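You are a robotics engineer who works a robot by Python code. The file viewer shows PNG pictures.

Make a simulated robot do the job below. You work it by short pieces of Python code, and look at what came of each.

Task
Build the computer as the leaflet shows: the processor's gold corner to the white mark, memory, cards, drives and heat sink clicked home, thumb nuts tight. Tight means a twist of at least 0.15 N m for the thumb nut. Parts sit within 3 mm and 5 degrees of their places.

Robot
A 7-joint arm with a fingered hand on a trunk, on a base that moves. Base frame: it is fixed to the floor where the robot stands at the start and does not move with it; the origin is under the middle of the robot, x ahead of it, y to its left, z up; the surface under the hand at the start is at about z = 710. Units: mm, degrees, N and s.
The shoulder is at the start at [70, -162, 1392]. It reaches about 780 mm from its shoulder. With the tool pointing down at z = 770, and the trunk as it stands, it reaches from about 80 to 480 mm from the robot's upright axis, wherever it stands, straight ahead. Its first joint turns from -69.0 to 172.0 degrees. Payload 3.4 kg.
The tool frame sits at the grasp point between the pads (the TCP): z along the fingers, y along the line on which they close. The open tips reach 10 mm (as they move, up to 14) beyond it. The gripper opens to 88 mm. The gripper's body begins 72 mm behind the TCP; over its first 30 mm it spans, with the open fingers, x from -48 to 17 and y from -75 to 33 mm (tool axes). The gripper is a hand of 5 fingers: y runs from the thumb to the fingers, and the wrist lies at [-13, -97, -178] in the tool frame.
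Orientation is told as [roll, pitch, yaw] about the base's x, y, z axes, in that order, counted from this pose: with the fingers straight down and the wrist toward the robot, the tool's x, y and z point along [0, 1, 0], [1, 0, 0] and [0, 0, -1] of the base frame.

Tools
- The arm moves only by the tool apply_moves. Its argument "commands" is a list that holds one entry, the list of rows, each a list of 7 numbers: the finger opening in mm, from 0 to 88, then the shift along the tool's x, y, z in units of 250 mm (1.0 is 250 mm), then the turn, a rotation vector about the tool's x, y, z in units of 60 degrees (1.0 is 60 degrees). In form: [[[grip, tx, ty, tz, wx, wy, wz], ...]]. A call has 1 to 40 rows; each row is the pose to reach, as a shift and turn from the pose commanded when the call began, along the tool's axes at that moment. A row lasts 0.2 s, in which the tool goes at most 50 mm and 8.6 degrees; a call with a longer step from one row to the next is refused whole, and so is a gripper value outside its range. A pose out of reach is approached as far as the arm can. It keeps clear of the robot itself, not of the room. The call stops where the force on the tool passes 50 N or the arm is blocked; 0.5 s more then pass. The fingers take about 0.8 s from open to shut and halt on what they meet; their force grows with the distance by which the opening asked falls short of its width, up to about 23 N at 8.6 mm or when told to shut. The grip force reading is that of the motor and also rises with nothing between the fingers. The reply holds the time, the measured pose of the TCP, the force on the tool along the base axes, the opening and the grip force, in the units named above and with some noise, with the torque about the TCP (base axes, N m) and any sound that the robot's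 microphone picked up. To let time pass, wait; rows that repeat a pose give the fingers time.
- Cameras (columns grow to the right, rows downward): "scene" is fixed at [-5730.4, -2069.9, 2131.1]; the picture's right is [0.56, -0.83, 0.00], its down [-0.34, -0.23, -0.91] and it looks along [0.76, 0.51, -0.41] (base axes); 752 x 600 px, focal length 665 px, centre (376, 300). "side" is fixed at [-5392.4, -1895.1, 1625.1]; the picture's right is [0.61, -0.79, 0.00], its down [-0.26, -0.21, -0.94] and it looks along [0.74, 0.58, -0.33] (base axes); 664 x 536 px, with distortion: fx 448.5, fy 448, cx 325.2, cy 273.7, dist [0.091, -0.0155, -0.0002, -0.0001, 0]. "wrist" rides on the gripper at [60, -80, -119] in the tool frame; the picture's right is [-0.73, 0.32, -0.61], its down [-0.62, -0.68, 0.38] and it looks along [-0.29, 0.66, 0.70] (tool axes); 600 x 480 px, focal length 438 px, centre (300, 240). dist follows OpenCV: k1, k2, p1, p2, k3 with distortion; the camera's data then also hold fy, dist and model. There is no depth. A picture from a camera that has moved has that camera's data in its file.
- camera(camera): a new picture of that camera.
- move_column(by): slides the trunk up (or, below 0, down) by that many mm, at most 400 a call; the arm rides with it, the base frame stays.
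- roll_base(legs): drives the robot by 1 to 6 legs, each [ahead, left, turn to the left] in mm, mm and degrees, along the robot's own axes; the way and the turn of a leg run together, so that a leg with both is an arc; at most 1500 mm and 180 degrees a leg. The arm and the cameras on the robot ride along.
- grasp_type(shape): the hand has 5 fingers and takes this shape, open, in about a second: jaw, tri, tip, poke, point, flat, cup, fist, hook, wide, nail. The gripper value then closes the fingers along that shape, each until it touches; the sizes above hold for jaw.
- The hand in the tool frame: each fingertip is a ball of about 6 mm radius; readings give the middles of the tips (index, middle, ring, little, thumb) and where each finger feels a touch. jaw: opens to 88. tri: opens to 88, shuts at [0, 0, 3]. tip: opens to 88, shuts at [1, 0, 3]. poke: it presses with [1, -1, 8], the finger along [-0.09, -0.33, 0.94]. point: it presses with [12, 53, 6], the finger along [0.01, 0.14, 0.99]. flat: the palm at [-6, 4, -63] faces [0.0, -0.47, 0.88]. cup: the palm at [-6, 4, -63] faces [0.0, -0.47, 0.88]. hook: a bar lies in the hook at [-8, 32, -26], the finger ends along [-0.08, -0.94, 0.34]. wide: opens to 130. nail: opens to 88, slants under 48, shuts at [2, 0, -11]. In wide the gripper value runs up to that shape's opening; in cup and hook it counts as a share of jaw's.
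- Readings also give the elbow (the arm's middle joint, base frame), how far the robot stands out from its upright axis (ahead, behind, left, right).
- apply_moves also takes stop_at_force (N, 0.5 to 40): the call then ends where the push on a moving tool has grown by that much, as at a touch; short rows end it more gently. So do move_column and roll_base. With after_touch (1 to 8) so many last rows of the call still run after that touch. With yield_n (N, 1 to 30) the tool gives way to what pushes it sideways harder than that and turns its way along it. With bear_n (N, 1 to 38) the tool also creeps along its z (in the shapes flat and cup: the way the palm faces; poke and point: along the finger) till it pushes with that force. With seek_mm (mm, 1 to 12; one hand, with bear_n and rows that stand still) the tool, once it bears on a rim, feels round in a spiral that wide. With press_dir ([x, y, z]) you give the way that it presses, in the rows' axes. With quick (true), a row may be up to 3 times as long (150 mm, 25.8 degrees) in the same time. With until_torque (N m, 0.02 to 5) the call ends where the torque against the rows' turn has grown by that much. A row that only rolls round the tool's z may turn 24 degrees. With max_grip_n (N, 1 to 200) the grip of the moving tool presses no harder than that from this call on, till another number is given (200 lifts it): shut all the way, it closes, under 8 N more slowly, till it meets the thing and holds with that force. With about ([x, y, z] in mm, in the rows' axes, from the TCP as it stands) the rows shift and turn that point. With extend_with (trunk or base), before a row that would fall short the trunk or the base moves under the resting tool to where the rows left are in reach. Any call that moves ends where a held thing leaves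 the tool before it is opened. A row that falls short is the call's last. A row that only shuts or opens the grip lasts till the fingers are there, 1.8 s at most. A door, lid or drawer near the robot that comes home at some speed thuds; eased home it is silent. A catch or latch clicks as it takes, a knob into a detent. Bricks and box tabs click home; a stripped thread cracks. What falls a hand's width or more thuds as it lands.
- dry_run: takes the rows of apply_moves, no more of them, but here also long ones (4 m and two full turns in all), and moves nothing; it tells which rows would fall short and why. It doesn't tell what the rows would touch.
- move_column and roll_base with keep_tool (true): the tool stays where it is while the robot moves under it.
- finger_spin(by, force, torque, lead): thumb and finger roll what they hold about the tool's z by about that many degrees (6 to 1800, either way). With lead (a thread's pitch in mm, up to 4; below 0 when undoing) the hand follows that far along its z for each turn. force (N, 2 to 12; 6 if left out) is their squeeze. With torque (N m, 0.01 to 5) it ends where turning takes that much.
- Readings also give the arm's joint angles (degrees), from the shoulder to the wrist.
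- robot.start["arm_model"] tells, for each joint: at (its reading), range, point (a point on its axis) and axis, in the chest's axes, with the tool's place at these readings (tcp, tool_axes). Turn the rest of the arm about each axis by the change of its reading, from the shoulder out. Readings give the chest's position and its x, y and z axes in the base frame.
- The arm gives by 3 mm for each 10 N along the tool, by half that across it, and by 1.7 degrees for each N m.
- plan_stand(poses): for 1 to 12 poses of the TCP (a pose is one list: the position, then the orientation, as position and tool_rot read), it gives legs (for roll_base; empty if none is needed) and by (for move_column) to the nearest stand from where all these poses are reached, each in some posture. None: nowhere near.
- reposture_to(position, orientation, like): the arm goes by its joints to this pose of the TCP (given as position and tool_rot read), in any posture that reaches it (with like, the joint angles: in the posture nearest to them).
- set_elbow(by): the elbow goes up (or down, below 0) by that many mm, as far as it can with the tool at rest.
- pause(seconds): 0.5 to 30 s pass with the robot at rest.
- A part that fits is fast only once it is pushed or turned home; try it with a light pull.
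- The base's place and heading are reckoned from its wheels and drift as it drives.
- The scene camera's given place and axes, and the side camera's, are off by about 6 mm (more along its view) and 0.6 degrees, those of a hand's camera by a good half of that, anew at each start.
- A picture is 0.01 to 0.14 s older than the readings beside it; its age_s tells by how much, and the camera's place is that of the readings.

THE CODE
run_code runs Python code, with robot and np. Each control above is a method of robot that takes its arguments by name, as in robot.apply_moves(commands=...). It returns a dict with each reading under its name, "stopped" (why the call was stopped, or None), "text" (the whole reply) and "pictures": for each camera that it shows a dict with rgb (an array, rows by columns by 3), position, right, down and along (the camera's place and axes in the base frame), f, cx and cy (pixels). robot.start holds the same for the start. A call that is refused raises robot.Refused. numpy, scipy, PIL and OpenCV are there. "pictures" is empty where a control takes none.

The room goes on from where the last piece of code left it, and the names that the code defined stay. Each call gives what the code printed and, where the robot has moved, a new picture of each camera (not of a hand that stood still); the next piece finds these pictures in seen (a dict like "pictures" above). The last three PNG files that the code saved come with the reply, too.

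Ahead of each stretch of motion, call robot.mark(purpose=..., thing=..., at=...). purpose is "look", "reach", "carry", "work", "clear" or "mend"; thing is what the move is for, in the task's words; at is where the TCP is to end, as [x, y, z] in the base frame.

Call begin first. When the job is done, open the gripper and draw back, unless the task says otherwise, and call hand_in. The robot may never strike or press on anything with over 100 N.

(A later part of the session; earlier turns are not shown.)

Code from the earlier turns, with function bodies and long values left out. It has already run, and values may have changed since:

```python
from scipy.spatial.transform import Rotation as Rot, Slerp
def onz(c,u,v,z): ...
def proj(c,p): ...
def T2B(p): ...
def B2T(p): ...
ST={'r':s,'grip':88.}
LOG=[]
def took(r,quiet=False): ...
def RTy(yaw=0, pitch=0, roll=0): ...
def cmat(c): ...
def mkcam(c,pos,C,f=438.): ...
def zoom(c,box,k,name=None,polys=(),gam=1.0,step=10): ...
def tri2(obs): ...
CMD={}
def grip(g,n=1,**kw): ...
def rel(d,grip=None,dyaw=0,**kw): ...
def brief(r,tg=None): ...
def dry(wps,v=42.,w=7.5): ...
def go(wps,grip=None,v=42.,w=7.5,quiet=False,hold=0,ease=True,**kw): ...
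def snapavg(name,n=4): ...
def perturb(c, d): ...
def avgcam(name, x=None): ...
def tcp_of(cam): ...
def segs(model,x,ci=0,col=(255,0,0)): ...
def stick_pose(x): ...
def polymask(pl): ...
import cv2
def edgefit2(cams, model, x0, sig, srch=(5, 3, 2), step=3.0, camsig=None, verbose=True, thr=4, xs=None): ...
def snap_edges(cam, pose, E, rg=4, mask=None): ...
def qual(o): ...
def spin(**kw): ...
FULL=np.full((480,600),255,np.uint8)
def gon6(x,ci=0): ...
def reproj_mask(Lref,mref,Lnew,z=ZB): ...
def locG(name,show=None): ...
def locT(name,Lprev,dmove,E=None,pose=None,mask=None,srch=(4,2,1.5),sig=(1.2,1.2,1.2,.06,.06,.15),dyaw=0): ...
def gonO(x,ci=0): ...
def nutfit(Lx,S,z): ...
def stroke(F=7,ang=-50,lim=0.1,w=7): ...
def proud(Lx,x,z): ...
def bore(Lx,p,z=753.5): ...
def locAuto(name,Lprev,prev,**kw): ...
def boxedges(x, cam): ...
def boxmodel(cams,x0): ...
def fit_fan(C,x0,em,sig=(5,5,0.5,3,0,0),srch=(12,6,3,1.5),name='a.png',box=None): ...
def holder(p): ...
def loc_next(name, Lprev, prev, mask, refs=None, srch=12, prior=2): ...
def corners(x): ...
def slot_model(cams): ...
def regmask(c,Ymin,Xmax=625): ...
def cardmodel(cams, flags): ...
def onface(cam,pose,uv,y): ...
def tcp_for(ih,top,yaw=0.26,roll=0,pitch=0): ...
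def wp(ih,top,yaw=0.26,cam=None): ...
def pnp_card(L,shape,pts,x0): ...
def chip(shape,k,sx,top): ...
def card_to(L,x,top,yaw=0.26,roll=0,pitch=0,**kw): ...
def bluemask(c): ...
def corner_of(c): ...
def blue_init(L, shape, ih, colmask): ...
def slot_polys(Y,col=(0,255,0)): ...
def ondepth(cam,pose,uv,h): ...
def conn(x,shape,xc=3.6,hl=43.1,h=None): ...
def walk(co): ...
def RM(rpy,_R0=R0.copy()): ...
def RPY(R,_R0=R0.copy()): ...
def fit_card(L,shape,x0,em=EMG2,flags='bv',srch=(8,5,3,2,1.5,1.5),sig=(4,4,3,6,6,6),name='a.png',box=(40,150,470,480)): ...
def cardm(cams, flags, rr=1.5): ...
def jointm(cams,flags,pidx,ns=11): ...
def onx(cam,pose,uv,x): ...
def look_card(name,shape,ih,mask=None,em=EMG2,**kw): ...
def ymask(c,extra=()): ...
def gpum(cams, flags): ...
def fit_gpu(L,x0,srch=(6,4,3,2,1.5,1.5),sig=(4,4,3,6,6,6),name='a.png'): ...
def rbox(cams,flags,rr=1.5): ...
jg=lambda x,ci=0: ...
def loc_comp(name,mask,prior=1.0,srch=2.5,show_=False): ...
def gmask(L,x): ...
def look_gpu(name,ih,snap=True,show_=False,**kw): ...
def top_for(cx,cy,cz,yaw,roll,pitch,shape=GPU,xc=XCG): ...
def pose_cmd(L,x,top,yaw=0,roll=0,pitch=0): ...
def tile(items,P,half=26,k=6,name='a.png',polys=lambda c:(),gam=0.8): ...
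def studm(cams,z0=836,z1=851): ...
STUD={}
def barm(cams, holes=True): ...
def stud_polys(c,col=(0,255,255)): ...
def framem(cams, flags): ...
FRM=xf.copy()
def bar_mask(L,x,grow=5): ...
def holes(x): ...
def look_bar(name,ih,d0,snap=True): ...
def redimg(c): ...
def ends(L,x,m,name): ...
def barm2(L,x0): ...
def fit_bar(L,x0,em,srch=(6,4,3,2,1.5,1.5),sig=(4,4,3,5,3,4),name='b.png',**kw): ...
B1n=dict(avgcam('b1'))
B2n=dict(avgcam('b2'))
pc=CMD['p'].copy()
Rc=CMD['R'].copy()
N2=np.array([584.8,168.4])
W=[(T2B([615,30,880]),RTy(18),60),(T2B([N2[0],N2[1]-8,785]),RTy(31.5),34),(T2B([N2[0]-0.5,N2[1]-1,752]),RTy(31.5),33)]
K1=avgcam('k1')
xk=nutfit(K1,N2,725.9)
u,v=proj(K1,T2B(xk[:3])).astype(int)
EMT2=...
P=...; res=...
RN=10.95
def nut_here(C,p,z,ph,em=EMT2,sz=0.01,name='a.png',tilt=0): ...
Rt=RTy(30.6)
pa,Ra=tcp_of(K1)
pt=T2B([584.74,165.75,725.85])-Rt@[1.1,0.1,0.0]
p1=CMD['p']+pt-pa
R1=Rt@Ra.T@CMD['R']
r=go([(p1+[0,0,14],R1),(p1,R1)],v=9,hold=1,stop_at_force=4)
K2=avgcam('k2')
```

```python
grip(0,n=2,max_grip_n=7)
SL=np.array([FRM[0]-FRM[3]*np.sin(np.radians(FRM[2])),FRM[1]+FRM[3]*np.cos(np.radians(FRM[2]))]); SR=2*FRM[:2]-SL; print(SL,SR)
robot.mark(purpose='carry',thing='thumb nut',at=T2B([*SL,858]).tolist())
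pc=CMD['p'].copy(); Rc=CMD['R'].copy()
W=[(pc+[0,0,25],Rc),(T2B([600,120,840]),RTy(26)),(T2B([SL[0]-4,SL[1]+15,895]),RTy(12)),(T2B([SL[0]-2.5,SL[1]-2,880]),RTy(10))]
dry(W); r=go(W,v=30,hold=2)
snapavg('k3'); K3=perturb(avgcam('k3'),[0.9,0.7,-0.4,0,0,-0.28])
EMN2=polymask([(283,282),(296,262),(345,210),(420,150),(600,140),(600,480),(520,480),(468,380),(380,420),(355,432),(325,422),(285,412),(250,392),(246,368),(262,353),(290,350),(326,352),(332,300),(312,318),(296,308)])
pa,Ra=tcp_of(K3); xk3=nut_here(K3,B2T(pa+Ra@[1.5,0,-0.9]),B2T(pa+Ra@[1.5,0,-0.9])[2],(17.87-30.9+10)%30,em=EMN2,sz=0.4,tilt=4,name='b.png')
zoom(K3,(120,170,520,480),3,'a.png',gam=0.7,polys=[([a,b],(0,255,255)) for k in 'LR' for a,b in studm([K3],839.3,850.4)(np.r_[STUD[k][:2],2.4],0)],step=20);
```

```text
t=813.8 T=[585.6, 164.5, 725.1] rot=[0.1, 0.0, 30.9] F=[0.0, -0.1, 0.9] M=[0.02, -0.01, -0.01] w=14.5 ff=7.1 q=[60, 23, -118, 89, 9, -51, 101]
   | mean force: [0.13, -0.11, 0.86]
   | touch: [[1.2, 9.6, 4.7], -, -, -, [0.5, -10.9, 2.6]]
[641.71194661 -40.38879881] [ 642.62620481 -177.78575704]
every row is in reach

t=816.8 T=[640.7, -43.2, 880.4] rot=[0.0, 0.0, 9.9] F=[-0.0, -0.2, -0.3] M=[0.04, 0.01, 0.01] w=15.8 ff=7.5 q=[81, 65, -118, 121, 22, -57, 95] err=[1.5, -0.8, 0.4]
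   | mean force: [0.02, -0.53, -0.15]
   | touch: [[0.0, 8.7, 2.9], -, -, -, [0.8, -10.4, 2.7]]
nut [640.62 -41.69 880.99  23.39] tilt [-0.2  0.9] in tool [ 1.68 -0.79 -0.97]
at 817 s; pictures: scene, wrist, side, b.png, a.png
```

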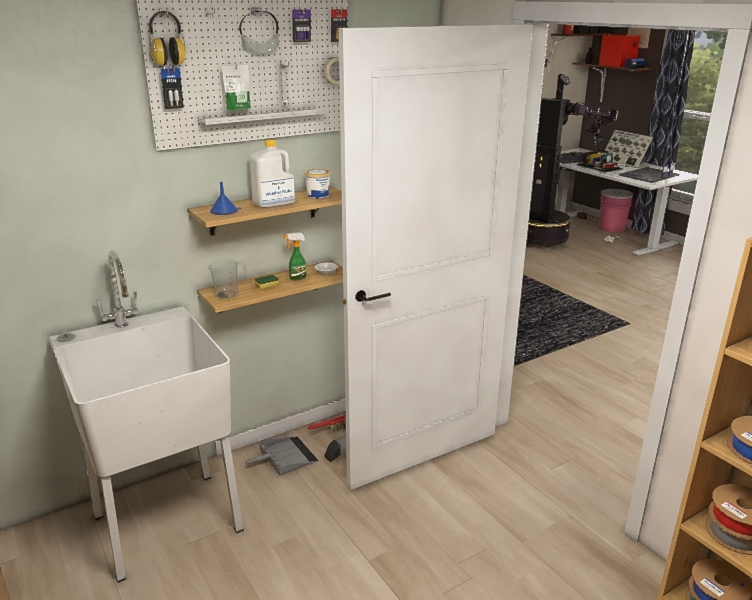

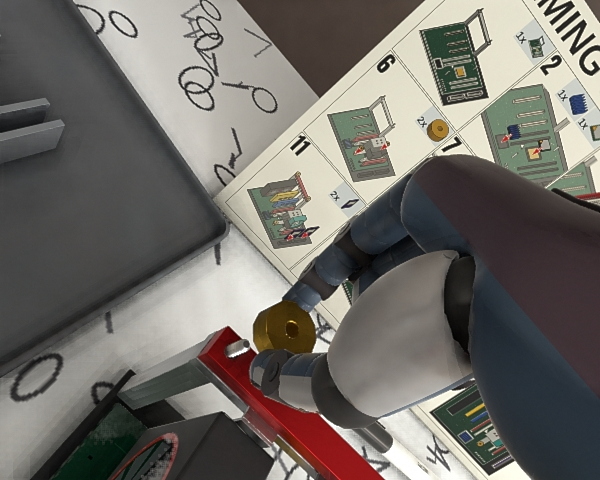

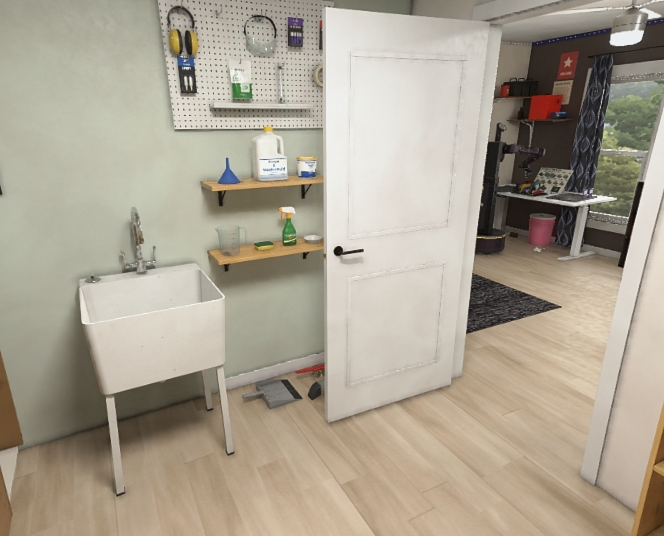

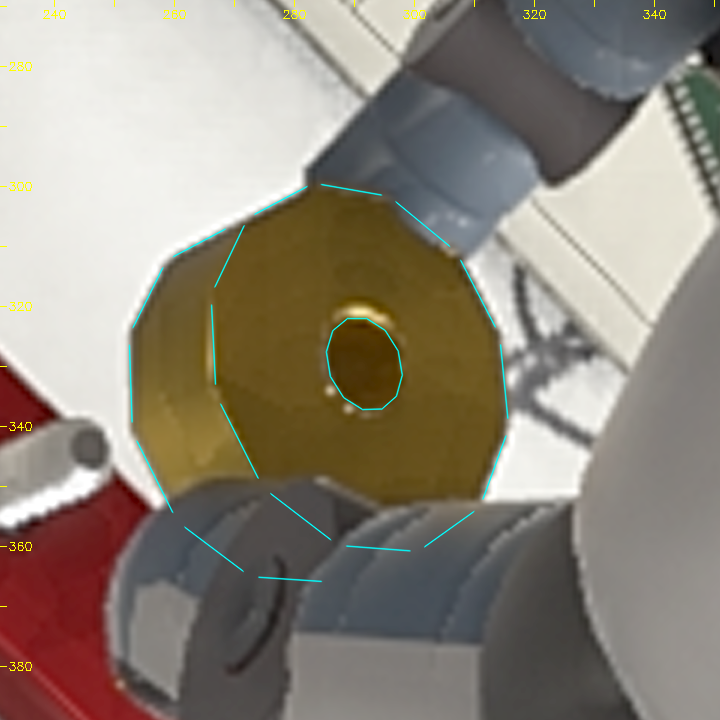

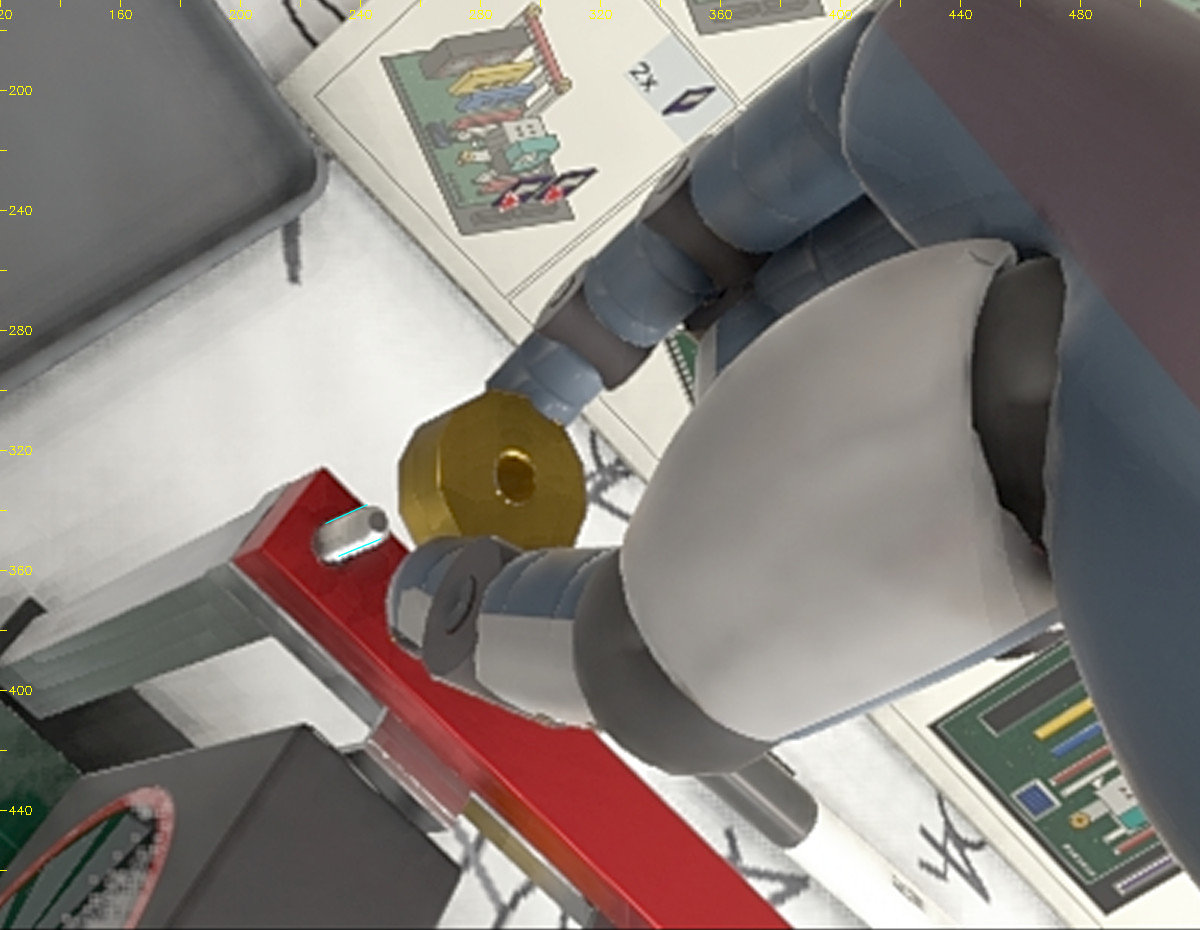

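```python
def dark_tip(C,uv,r=3.2):
    im=cv2.GaussianBlur(C['rgb'].astype(np.float32).mean(2),(0,0),0.6); best=None; A=np.arange(24)*np.pi/12
    for du in np.arange(-2,2.01,0.1):
        for dv in np.arange(-2,2.01,0.1):
            g=lambda rr:cv2.remap(im,(uv[0]+du+rr*np.cos(A))[None].astype(np.float32),(uv[1]+dv+rr*1.1*np.sin(A))[None].astype(np.float32),cv2.INTER_CUBIC)[0]
            s=np.sqrt(np.clip(g(r+0.9)-g(r-0.9),0,None)).sum()
            if best is None or s>best[0]: best=(s,uv[0]+du,uv[1]+dv)
    return best[1:]
tuv=dark_tip(K3,(245.7,343.8)); ST_L=B2T(onz(K3,*tuv,850.4)); print(tuv,ST_L.round(2))
cl=[dict(K3,emask=EMN2)]; print(edgefit2(cl,studm(cl,841,848),[*ST_L[:2],2.35],[1,1,0.2],srch=(2,1.5),step=1))
# edges of the bar's end and the tab, as a reference for the next view
bp=(np.array([FRM[0],FRM[1],839.3]),stick_pose([0,0,0,90+FRM[2],0,0])[1])
E0=[([76.2,-7,0],[76.2,7,0],3),([75,7.65,0],[15,7.65,0],3),([75,7.65,-8.4],[48,7.65,-8.4],3),([75,-7.65,0],[66,-7.65,0],3),([28,-7.65,0],[2,-7.65,0],3),([45,15.5,-8.4],[29,15.5,-8.4],3)]
EL=snap_edges(K3,bp,E0)
def edge_polys(E,pose,col=(0,255,0)): return [([T2B(pose[0]+pose[1]@np.array(a)),T2B(pose[0]+pose[1]@np.array(b))],col) for a,b in E]
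zoom(K3,(185,310,395,480),6,'b.png',gam=0.7,polys=edge_polys(EL,bp)+[([T2B(ST_L)],(0,255,255))])
def locE(name,Lprev,prev,E,pose,em=EMN2,sig=(1,1,0.35,.04,.04,.06)):
    a,b=avgcam(prev),avgcam(name); C=mkcam(b,b['position']+Lprev['position']-a['position'],cmat(Lprev)@cmat(a).T@cmat(b)); C['emask']=em
    S=np.array([p for p,_ in edge_polys(E,pose)]); edgefit2([C],lambda x,ci:S,[0.],[0],srch=(4,2,1.5),step=1.5,camsig=sig); return edgefit2.cams[0]
d=np.r_[ST_L[:2]-xk3[:2],863.4-xk3[2]]; print(d)
r=rel(d,v=5,hold=2)
snapavg('k4'); K4=locE('k4',K3,'k3',EL,bp); pa,Ra=tcp_of(K4); NI=tcp_of(K3)[1].T@(T2B(xk3[:3])-tcp_of(K3)[0]); o_=B2T(pa+Ra@NI)
xk4=nut_here(K4,o_,o_[2],xk3[3],em=EMN2,sz=0.2,tilt=2,name='c.png'); print('nut - stud',(xk4[:3]-ST_L-[0,0,11.5]).round(2))
zoom(K4,(185,280,395,480),5,'a.png',gam=0.7,polys=edge_polys(EL,bp)+[([T2B(ST_L)],(0,255,255))]);
```

```text
(np.float64(246.1), np.float64(343.6)) [642.34 -40.68 850.4 ]
edgefit2 [642.16, -40.7, 2.59] n 18 med 0.22 in 1.0
[642.15650336 -40.70263562   2.58516062]
[  1.71998753   1.00289561 -17.58742186]
t=818.3 T=[643.0, -42.0, 861.3] rot=[0.0, 0.0, 9.9] F=[0.4, -0.2, 0.5] M=[-0.01, -0.02, 0.01] w=15.8 ff=6.8 q=[80, 63, -121, 119, 20, -56, 98] err=[2.1, -0.6, -1.1]
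   | mean force: [-0.13, 0.3, -0.6]
   | touch: [[0.4, 8.3, 4.2], -, -, -, [0.4, -10.9, 2.5]]
edgefit2 [0.0] n 135 med 0.01 in 0.99
[[ 0.38  0.46  0.03  0.   -0.    0.  ]]
nut [642.96 -39.22 862.52  23.11] tilt [0.  0.9] in tool [ 1.7  -0.83 -1.01]
nut - stud [0.63 1.46 0.62]
at 818 s; pictures: scene, wrist, side, b.png, c.png, a.png
```

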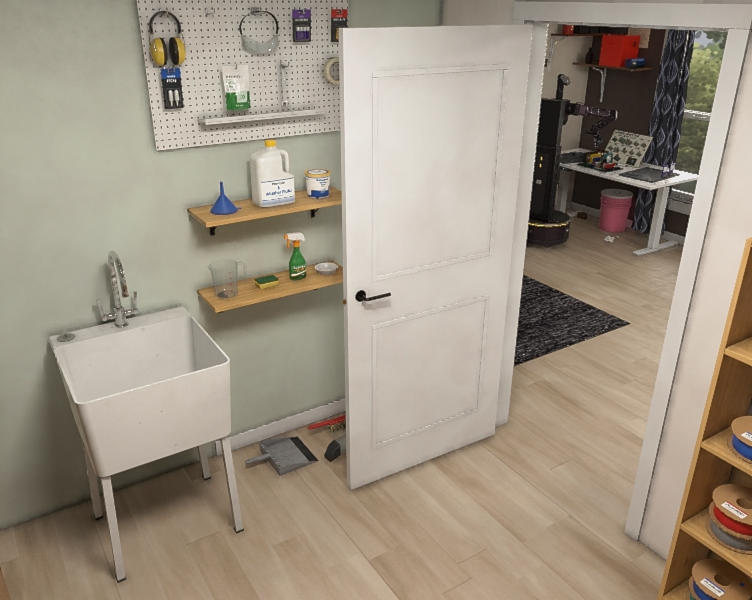

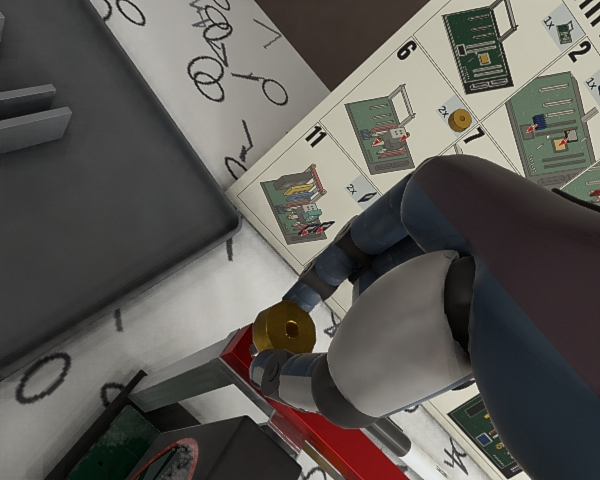

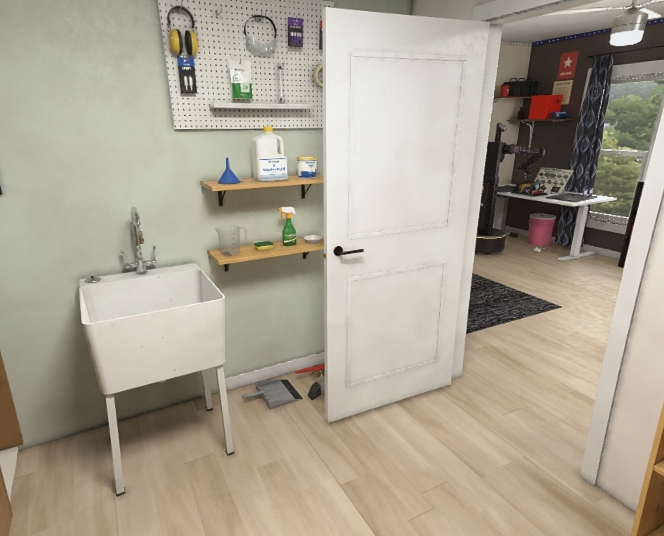

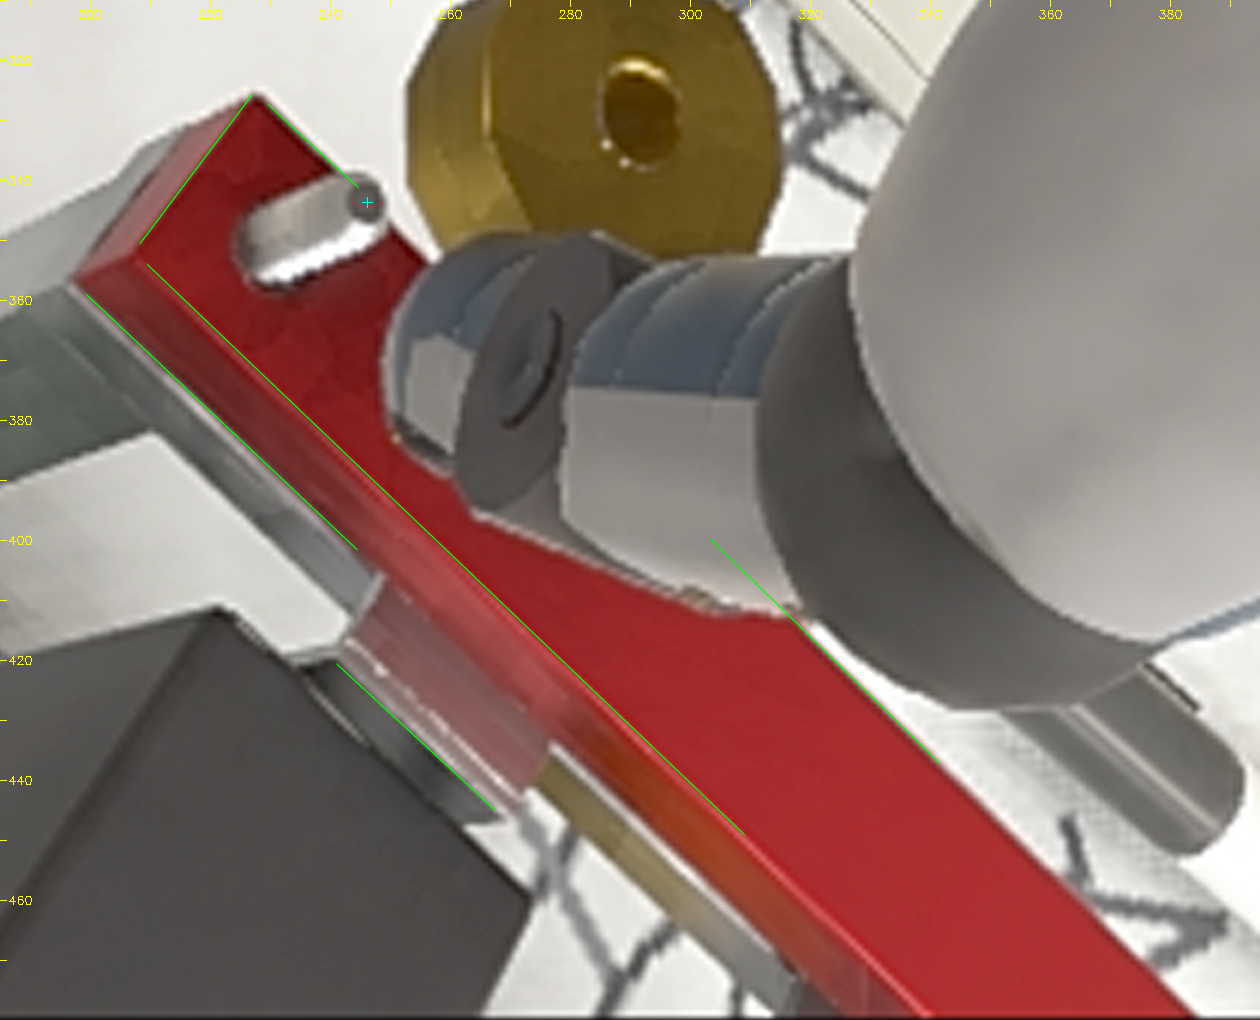

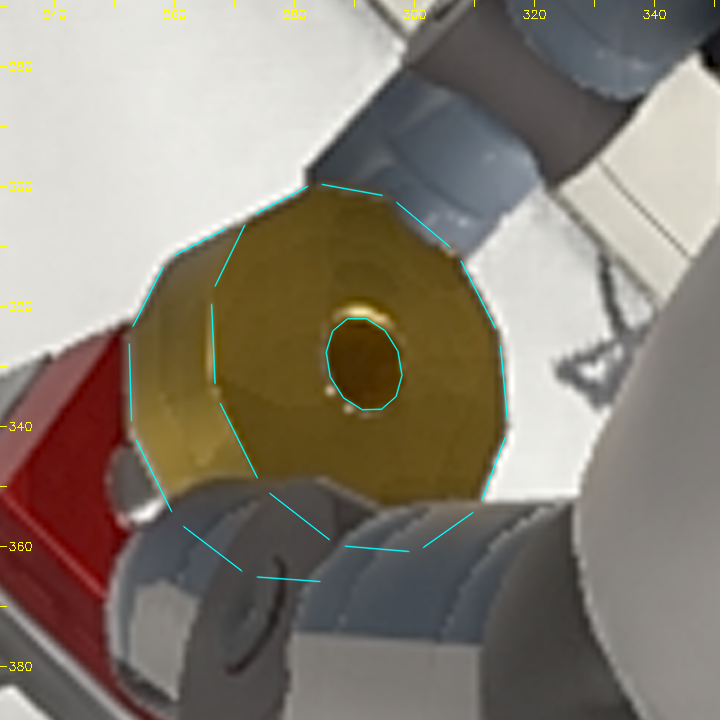

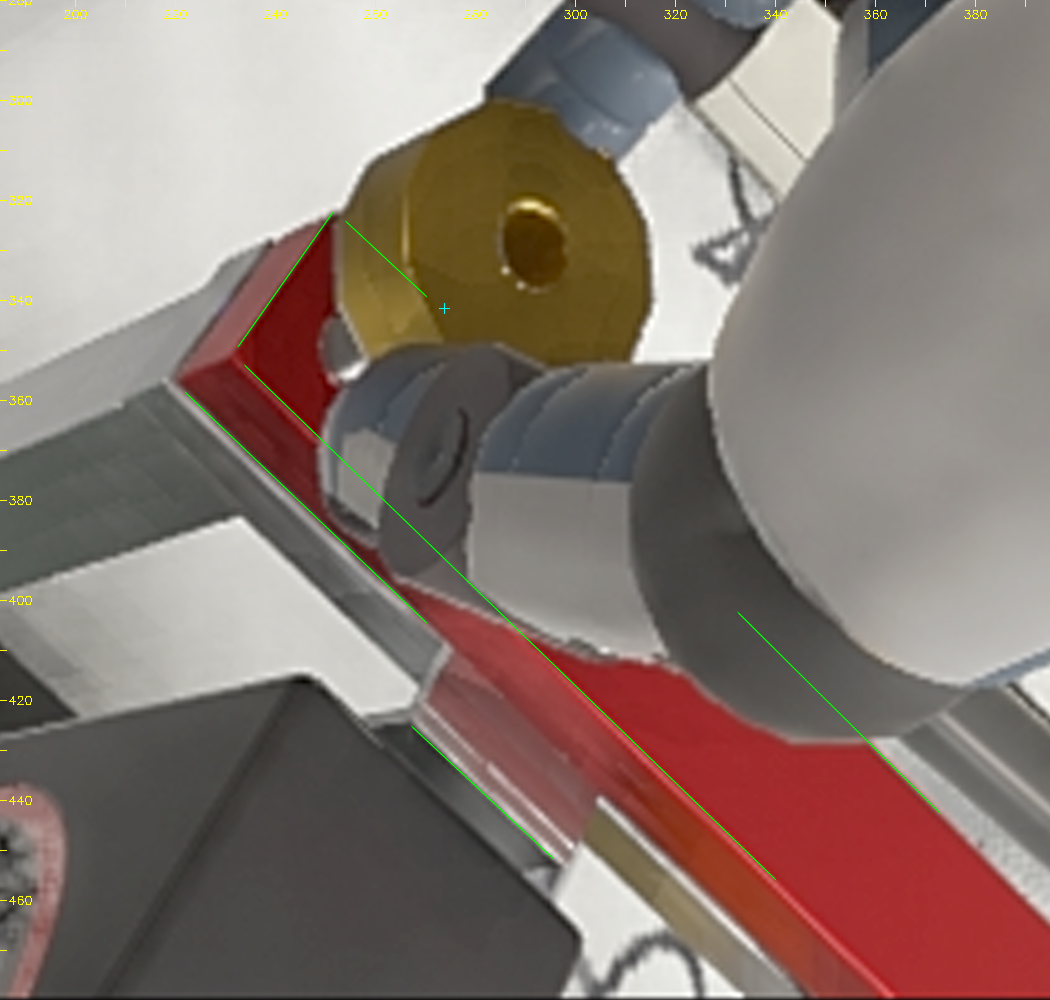

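```python
r=rel([-0.7,-1.45,0.3],v=3,hold=2)
def nut_check(name,Lp,prev,x,E,pose,stud,em=EMN2):
    snapavg(name); L=locE(name,Lp,prev,E,pose,em=em); pa,Ra=tcp_of(L); ni=tcp_of(Lp)[1].T@(T2B(x[:3])-tcp_of(Lp)[0]); o_=B2T(pa+Ra@ni)
    x=nut_here(L,o_,o_[2],x[3],em=em,sz=0.3,tilt=3,name='c.png'); R_=Rot.from_euler('xy',x[6:8],degrees=True).as_matrix(); print('nut bottom - stud tip',(x[:3]-R_[:,2]*11.5-stud).round(2),'TCP',B2T(pa).round(2)); return L,x
K5,xk5=nut_check('k5',K4,'k4',xk4,EL,bp,ST_L)
```

```text
t=819.0 T=[642.1, -41.2, 863.1] rot=[0.0, 0.0, 9.9] F=[0.6, 0.1, -0.6] M=[-0.01, 0.04, 0.04] w=15.8 ff=6.8 q=[80, 63, -120, 119, 19, -56, 98] err=[1.9, 1.7, 0.4]
   | mean force: [0.02, 0.05, -0.08]
   | touch: [[-0.4, 8.8, 2.9], -, -, -, [1.0, -11.1, 1.9]]
edgefit2 [0.0] n 129 med 0.16 in 0.96
[[-0.2  -0.89 -0.07  0.    0.   -0.02]]
nut [640.99 -39.76 863.86  23.03] tilt [-0.2  1. ] in tool [ 1.72 -0.84 -1.05]
nut bottom - stud tip [-1.54  0.89  1.97] TCP [642.11 -41.32 862.81]
at 819 s; pictures: scene, wrist, side, c.png
```

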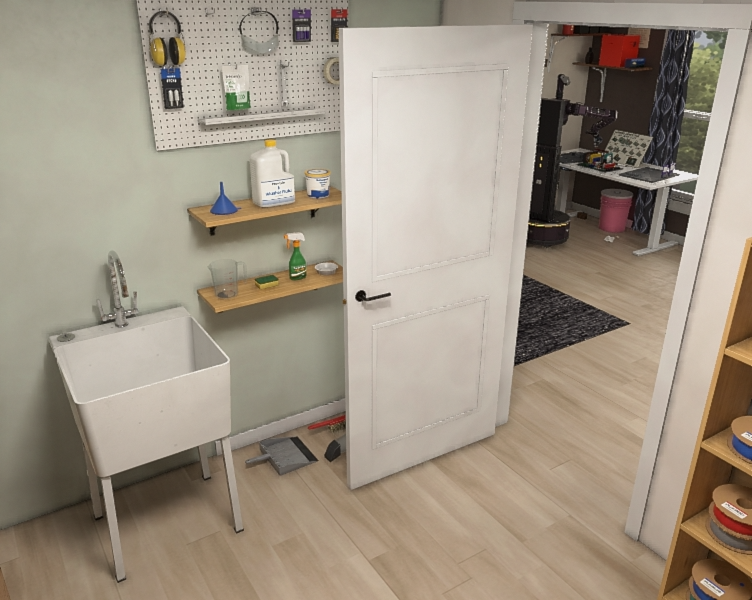

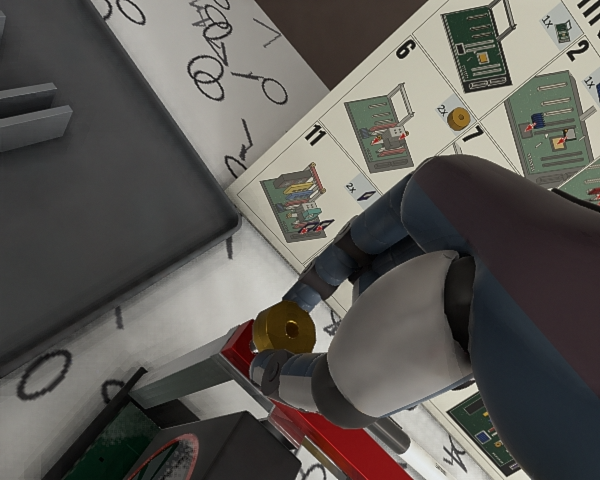

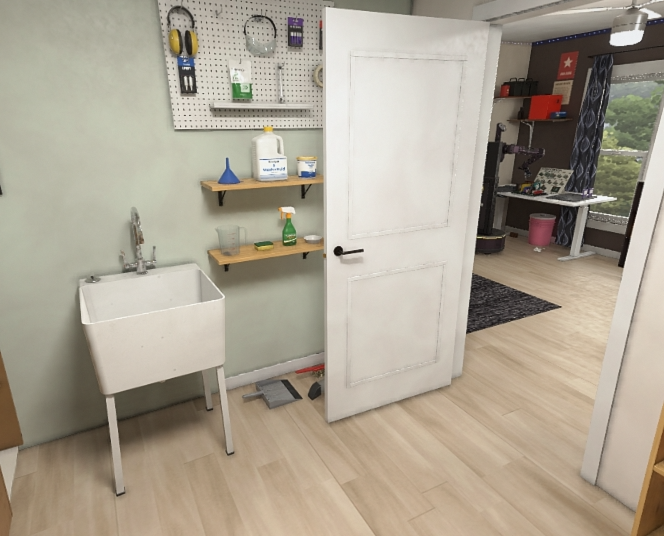

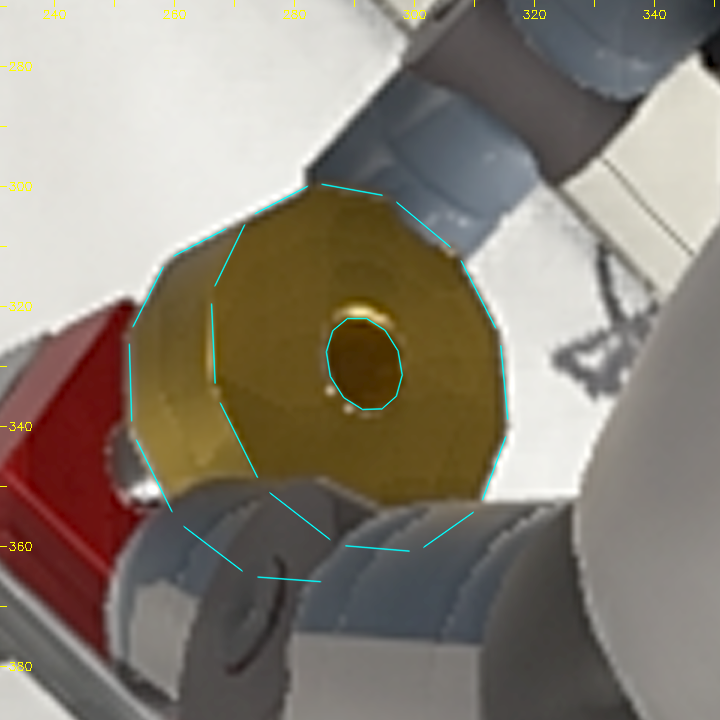

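```python
robot.mark(purpose='carry',thing='thumb nut',at=[float(v) for v in CMD['p']+T2B([1.3,-0.8,-8])])
r=rel([1.3,-0.8,-0.5],hold=1)
K6,xk6=nut_check('k6',K5,'k5',xk5,EL,bp,ST_L)
```

```text
t=819.7 T=[644.1, -41.4, 862.3] rot=[0.0, 0.0, 9.9] F=[0.3, 1.4, 0.2] M=[-0.01, -0.03, -0.01] w=15.8 ff=6.7 q=[80, 63, -120, 119, 20, -55, 97] err=[2.5, 2.2, 0.1]
   | touch: [[0.2, 9.3, 2.3], -, -, -, [0.7, -11.1, 1.7]]
edgefit2 [0.0] n 136 med 0.18 in 0.98
[[-0.72 -0.34 -0.11  0.    0.   -0.01]]
nut [642.28 -40.89 862.9   22.87] tilt [-0.1  0.9] in tool [ 1.72 -0.87 -1.07]
nut bottom - stud tip [-0.25 -0.22  1.  ] TCP [643.42 -42.44 861.82]
at 820 s; pictures: scene, wrist, side, c.png
```

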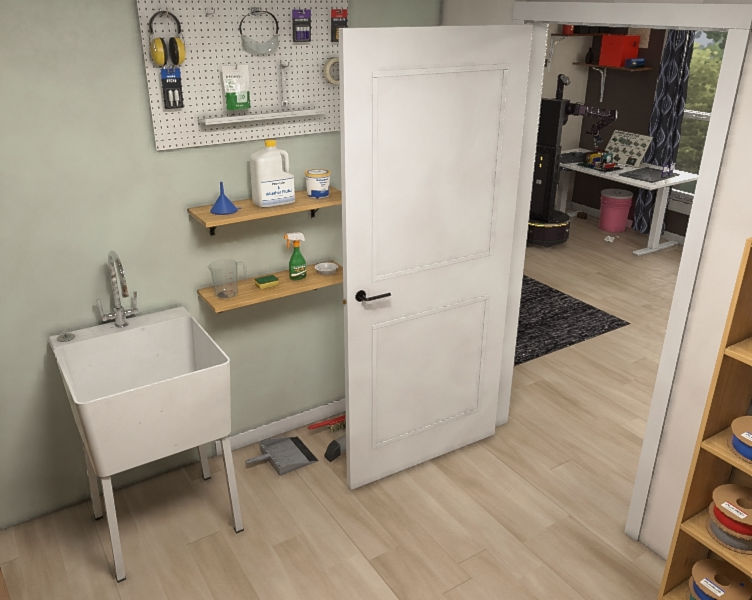

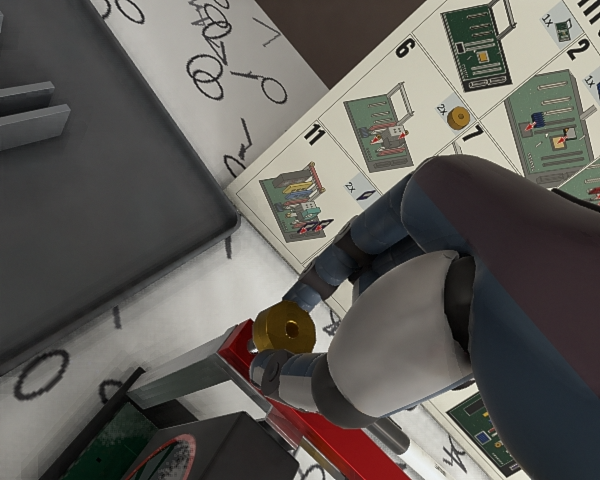

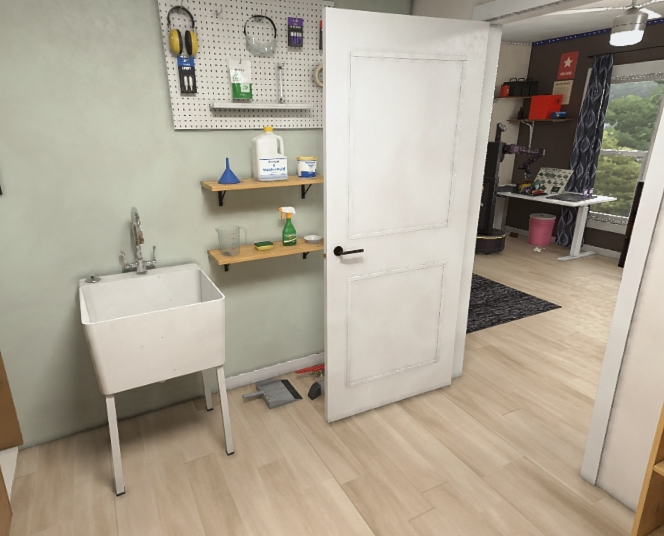

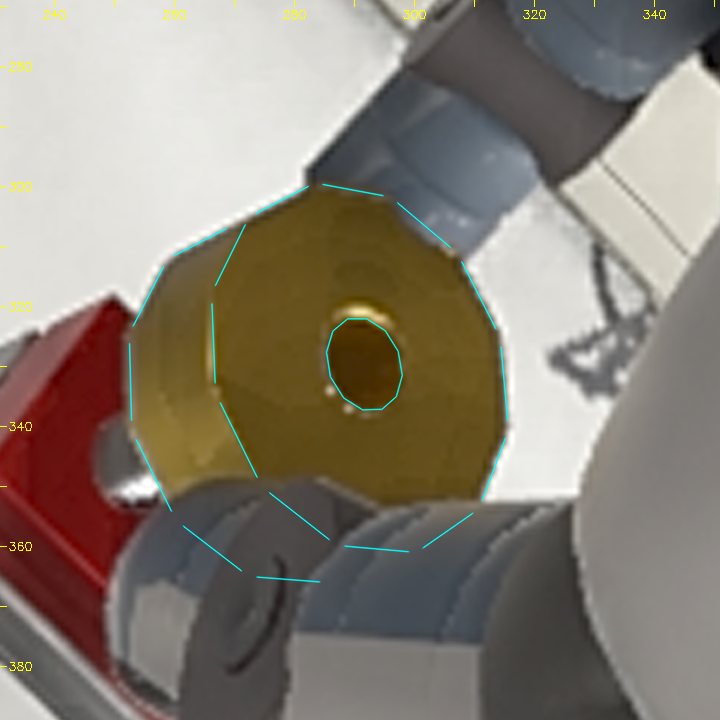

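```python
r=rel([0,0,0],hold=13,bear_n=2.5)
K7,xk7=nut_check('k7',K6,'k6',xk6,EL,bp,ST_L)
```

```text
t=822.7 T=[642.6, -42.2, 853.1] rot=[-0.0, -0.1, 9.9] F=[0.3, 0.6, 2.4] M=[0.02, 0.02, 0.0] w=15.8 ff=7.2 q=[78, 62, -120, 118, 18, -55, 99] err=[1.0, 1.4, 0.0]
   | mean force: [0.13, 0.39, 0.47]
   | touch: [[0.2, 8.2, 3.6], -, -, -, [1.3, -11.2, 0.7]]
edgefit2 [0.0] n 114 med 0.19 in 0.9
[[ 0.7   0.45  0.03  0.   -0.01  0.  ]]
nut [642.69 -41.09 853.83  24.07] tilt [-0.1  0.4] in tool [ 1.65 -0.54 -1.18]
nut bottom - stud tip [ 0.28 -0.42 -8.07] TCP [643.5  -42.63 852.65]
at 823 s; pictures: scene, wrist, side, c.png
```

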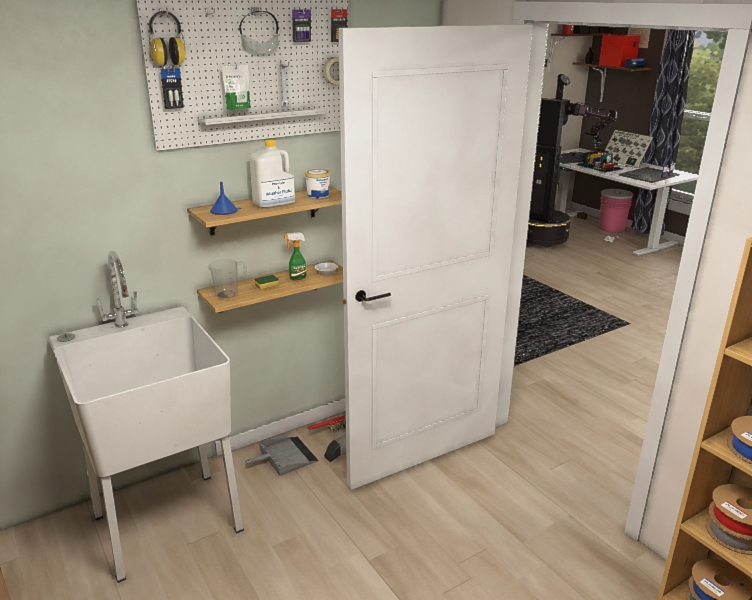

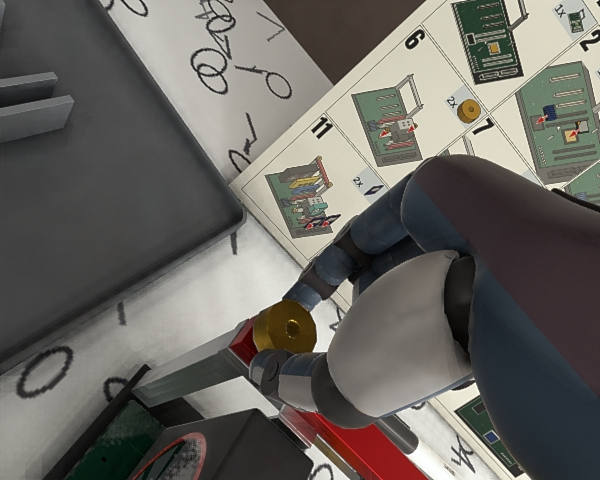

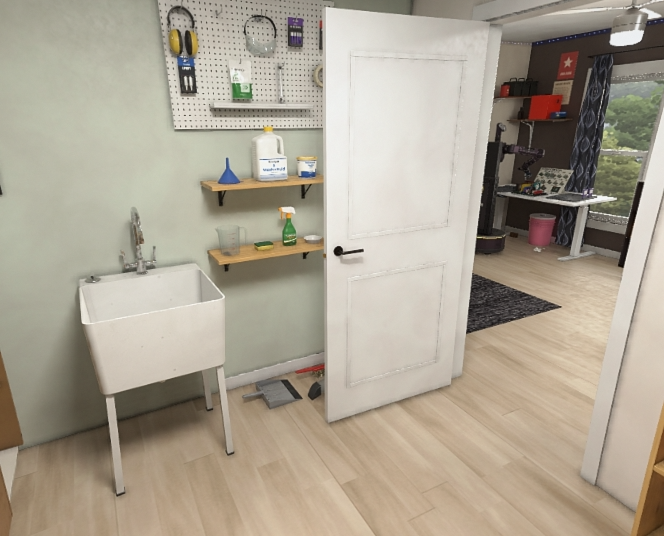

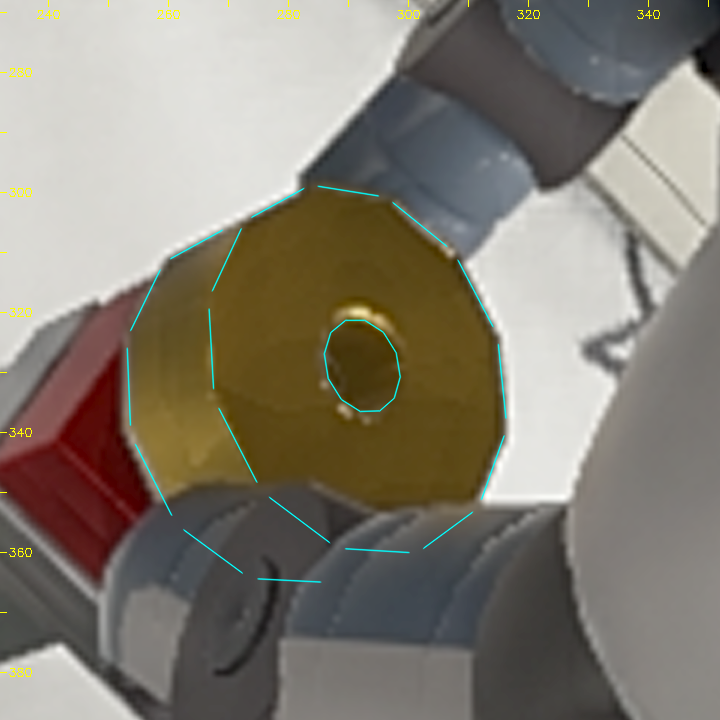

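```python
known=('time_s','position','tool_rot','wrist_force','wrist_torque','width','finger_force','shape','fingertips','joint angles','elbow','trunk travel','robot x','stands out','chest','joints allow')
for e in LOG:
    t=e.get('text','')
    if 'roll' in t and ('stroke' in t or 'rolled' in t):
        print(e['time_s'],B2T(e['position']).round(1),[l[:300] for l in t.split('\n') if not l.startswith(known)])
```

```text
305.1 [ 459.9 -245.7  739.5] ['touch: [[7.9, 43.3, -23.6], -, -, -, -]', 'fingers rolled: 361.0', 'strokes: 12']
348.8 [ 460.2 -249.5  753.1] ['mean force: [-0.02, -0.16, -0.06]', 'fingers rolled: 727.0', 'strokes: 18']
386.1 [ 462.5 -248.6  750.8] ['mean force: [-0.09, -0.13, -0.12]', 'fingers rolled: 369.0', 'strokes: 11', 'stopped: the twist at the wrist rose to the torque asked for']
412.1 [ 461.4 -248.4  751.9] ['mean force: [-0.41, 0.07, 0.05]', 'fingers rolled: 180.0', 'strokes: 8']
446.9 [ 461.2 -247.7  749.9] ['mean force: [0.83, 1.13, -0.02]', 'fingers rolled: 403.0', 'strokes: 16']
561.7 [ 612.8 -246.2  752.7] ['mean force: [0.37, 0.37, 0.62]', 'touch: [[-0.6, 10.9, 3.2], -, -, -, -]', 'fingers rolled: 1369.0', 'strokes: 30']
630.3 [ 612.7 -243.9  758.2] ['mean force: [1.03, -0.42, 1.17]', 'fingers rolled: 95.0', 'strokes: 3', 'stopped: the twist at the wrist rose to the torque asked for']
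665.7 [ 613.4 -244.2  751.3] ['mean force: [0.34, -0.95, 0.07]', 'fingers rolled: 168.0', 'strokes: 5', 'stopped: it turns too hard, or the strokes slip, at about 0.40 N m']
683.2 [ 614.3 -242.7  753. ] ['mean force: [0.62, -1.11, 0.12]', 'fingers rolled: 49.0', 'strokes: 2', 'stopped: it turns too hard, or the strokes slip, at about 0.43 N m']
at 823 s; pictures: none, as the robot has not moved
```

```python
robot.mark(purpose='work',thing='thumb nut',at=[float(v) for v in CMD['p']+T2B([0,0,-3])])
r=spin(by=1400,force=8,lead=1.25)
K8,xk8=nut_check('k8',K7,'k7',xk7,EL,bp,ST_L)
```

```text
t=882.0 T=[642.5, -43.1, 847.4] rot=[0.0, 0.0, 9.9] F=[-0.2, 0.1, -0.4] M=[-0.01, -0.0, -0.01] w=25.0 ff=0.0 q=[77, 62, -120, 117, 17, -54, 99]
   | fingers rolled: 1279.0
   | strokes: 30
edgefit2 [0.0] n 98 med 0.48 in 0.72
[[-0.03 -0.07 -0.09  0.01  0.   -0.02]]
nut [643.81 -41.77 848.56  28.7 ] tilt [2.1 3.7] in tool [ 1.35  0.6  -1.24]
nut bottom - stud tip [  0.73  -0.66 -13.31] TCP [643.44 -43.2  847.32]
at 882 s; pictures: scene, wrist, side, c.png
```

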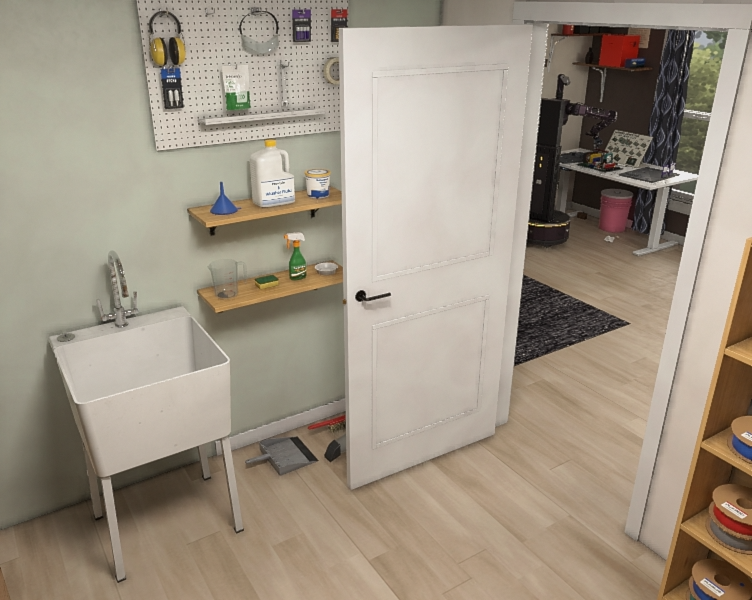

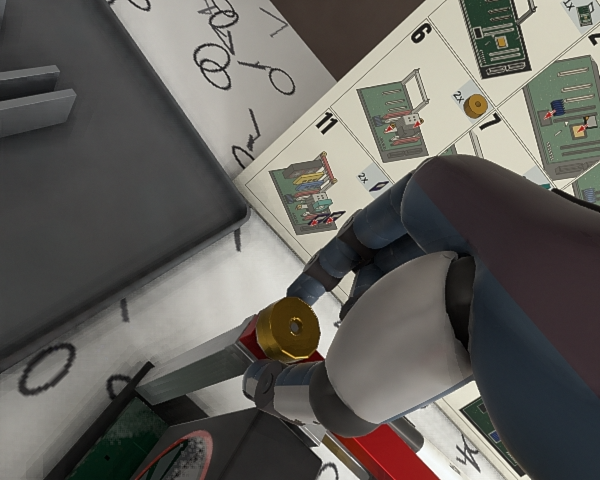

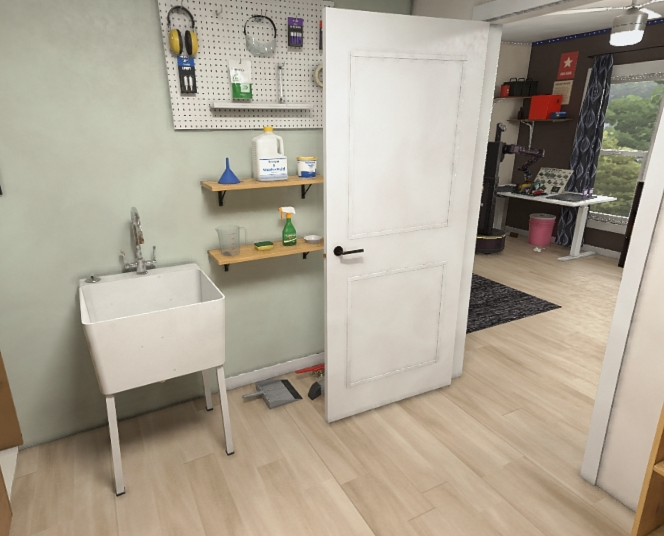

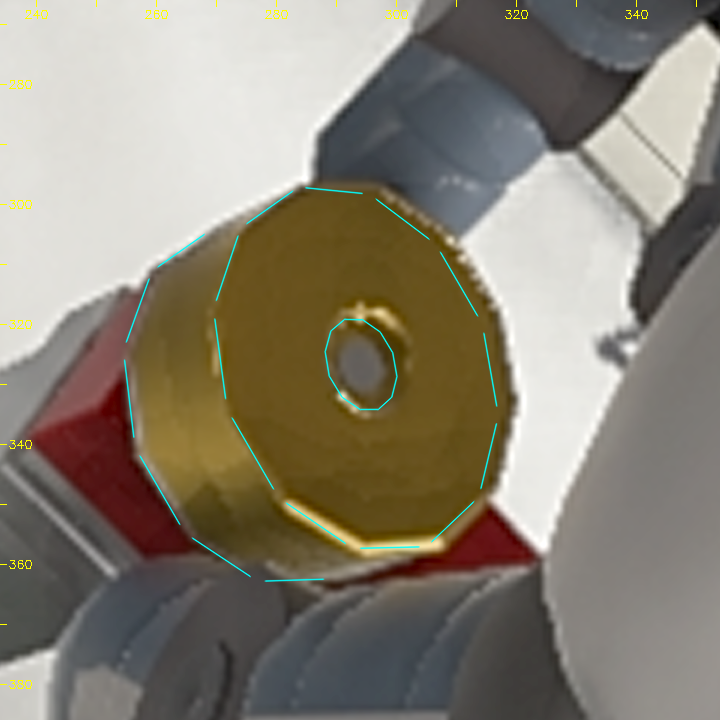

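```python
for z0 in (850,851.5):
  for ph in (20,30,40):
    x=nut_here(K8,np.array([642.6,-41.0]),z0,ph,em=EMN2,sz=2,tilt=0,name='c.png')
```

```text
nut [641.85 -40.82 851.92  22.67] tilt [0. 0.] in tool [ 2.61 -1.18 -4.61]
nut [642.35 -41.09 851.27  31.02] tilt [0. 0.] in tool [ 2.26 -0.74 -3.95]
nut [642.49 -41.16 851.07  33.37] tilt [0. 0.] in tool [ 2.17 -0.61 -3.75]
nut [641.67 -40.71 852.16  22.69] tilt [0. 0.] in tool [ 2.75 -1.34 -4.84]
nut [642.3  -41.07 851.33  30.29] tilt [0. 0.] in tool [ 2.29 -0.78 -4.01]
nut [642.25 -41.04 851.42  33.46] tilt [0. 0.] in tool [ 2.32 -0.83 -4.1 ]
at 882 s; pictures: c.png
```

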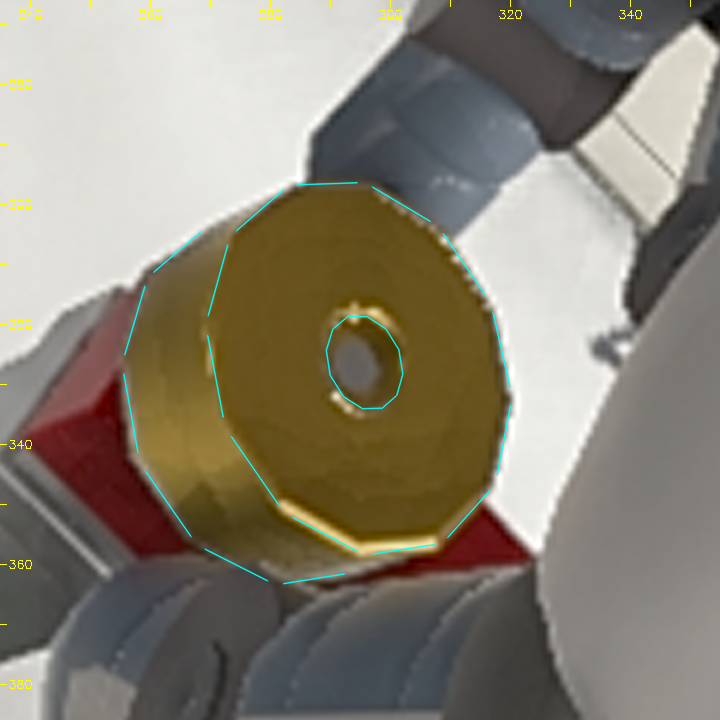

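```python
pa,Ra=tcp_of(K8)
r=rel(B2T(Ra@np.array([1.0,-0.5,-1.5])))
r=spin(by=500,force=8,lead=0.8)
snapavg('k9'); K9=locE('k9',K8,'k8',EL,bp)
for ph in (5,15,25):
    x=nut_here(K9,np.array([642.5,-41.1]),850.8,ph,em=EMN2,sz=2,tilt=0,name='c.png')
```

```text
t=882.6 T=[643.5, -41.3, 849.1] rot=[0.0, 0.0, 9.9] F=[0.2, 0.7, 0.0] M=[-0.01, 0.03, -0.02] w=25.4 ff=0.1 q=[77, 62, -120, 117, 18, -55, 99] err=[1.6, 0.8, 0.2]
t=935.5 T=[647.8, -30.6, 848.7] rot=[1.8, -1.0, 2.4] F=[-0.7, -0.4, 1.1] M=[0.02, -0.0, 0.0] w=21.1 ff=0.0 q=[68, 61, -109, 117, 18, -62, 102]
   | mean force: [0.34, 0.77, -0.02]
   | fingers rolled: 218.0
   | strokes: 8
   | stopped: it turns too hard, or the strokes slip, at about 0.26 N m
edgefit2 [0.0] n 94 med 0.27 in 0.88
[[ 0.19 -0.78 -0.1   0.    0.   -0.01]]
nut [642.46 -41.68 850.61   7.48] tilt [0. 0.] in tool [-9.28 -4.89 -3.41]
nut [642.38 -41.7  850.59  17.29] tilt [0. 0.] in tool [-9.3  -4.97 -3.4 ]
nut [642.41 -41.7  850.62  21.45] tilt [0. 0.] in tool [-9.3  -4.94 -3.43]
at 936 s; pictures: scene, wrist, side, c.png
```

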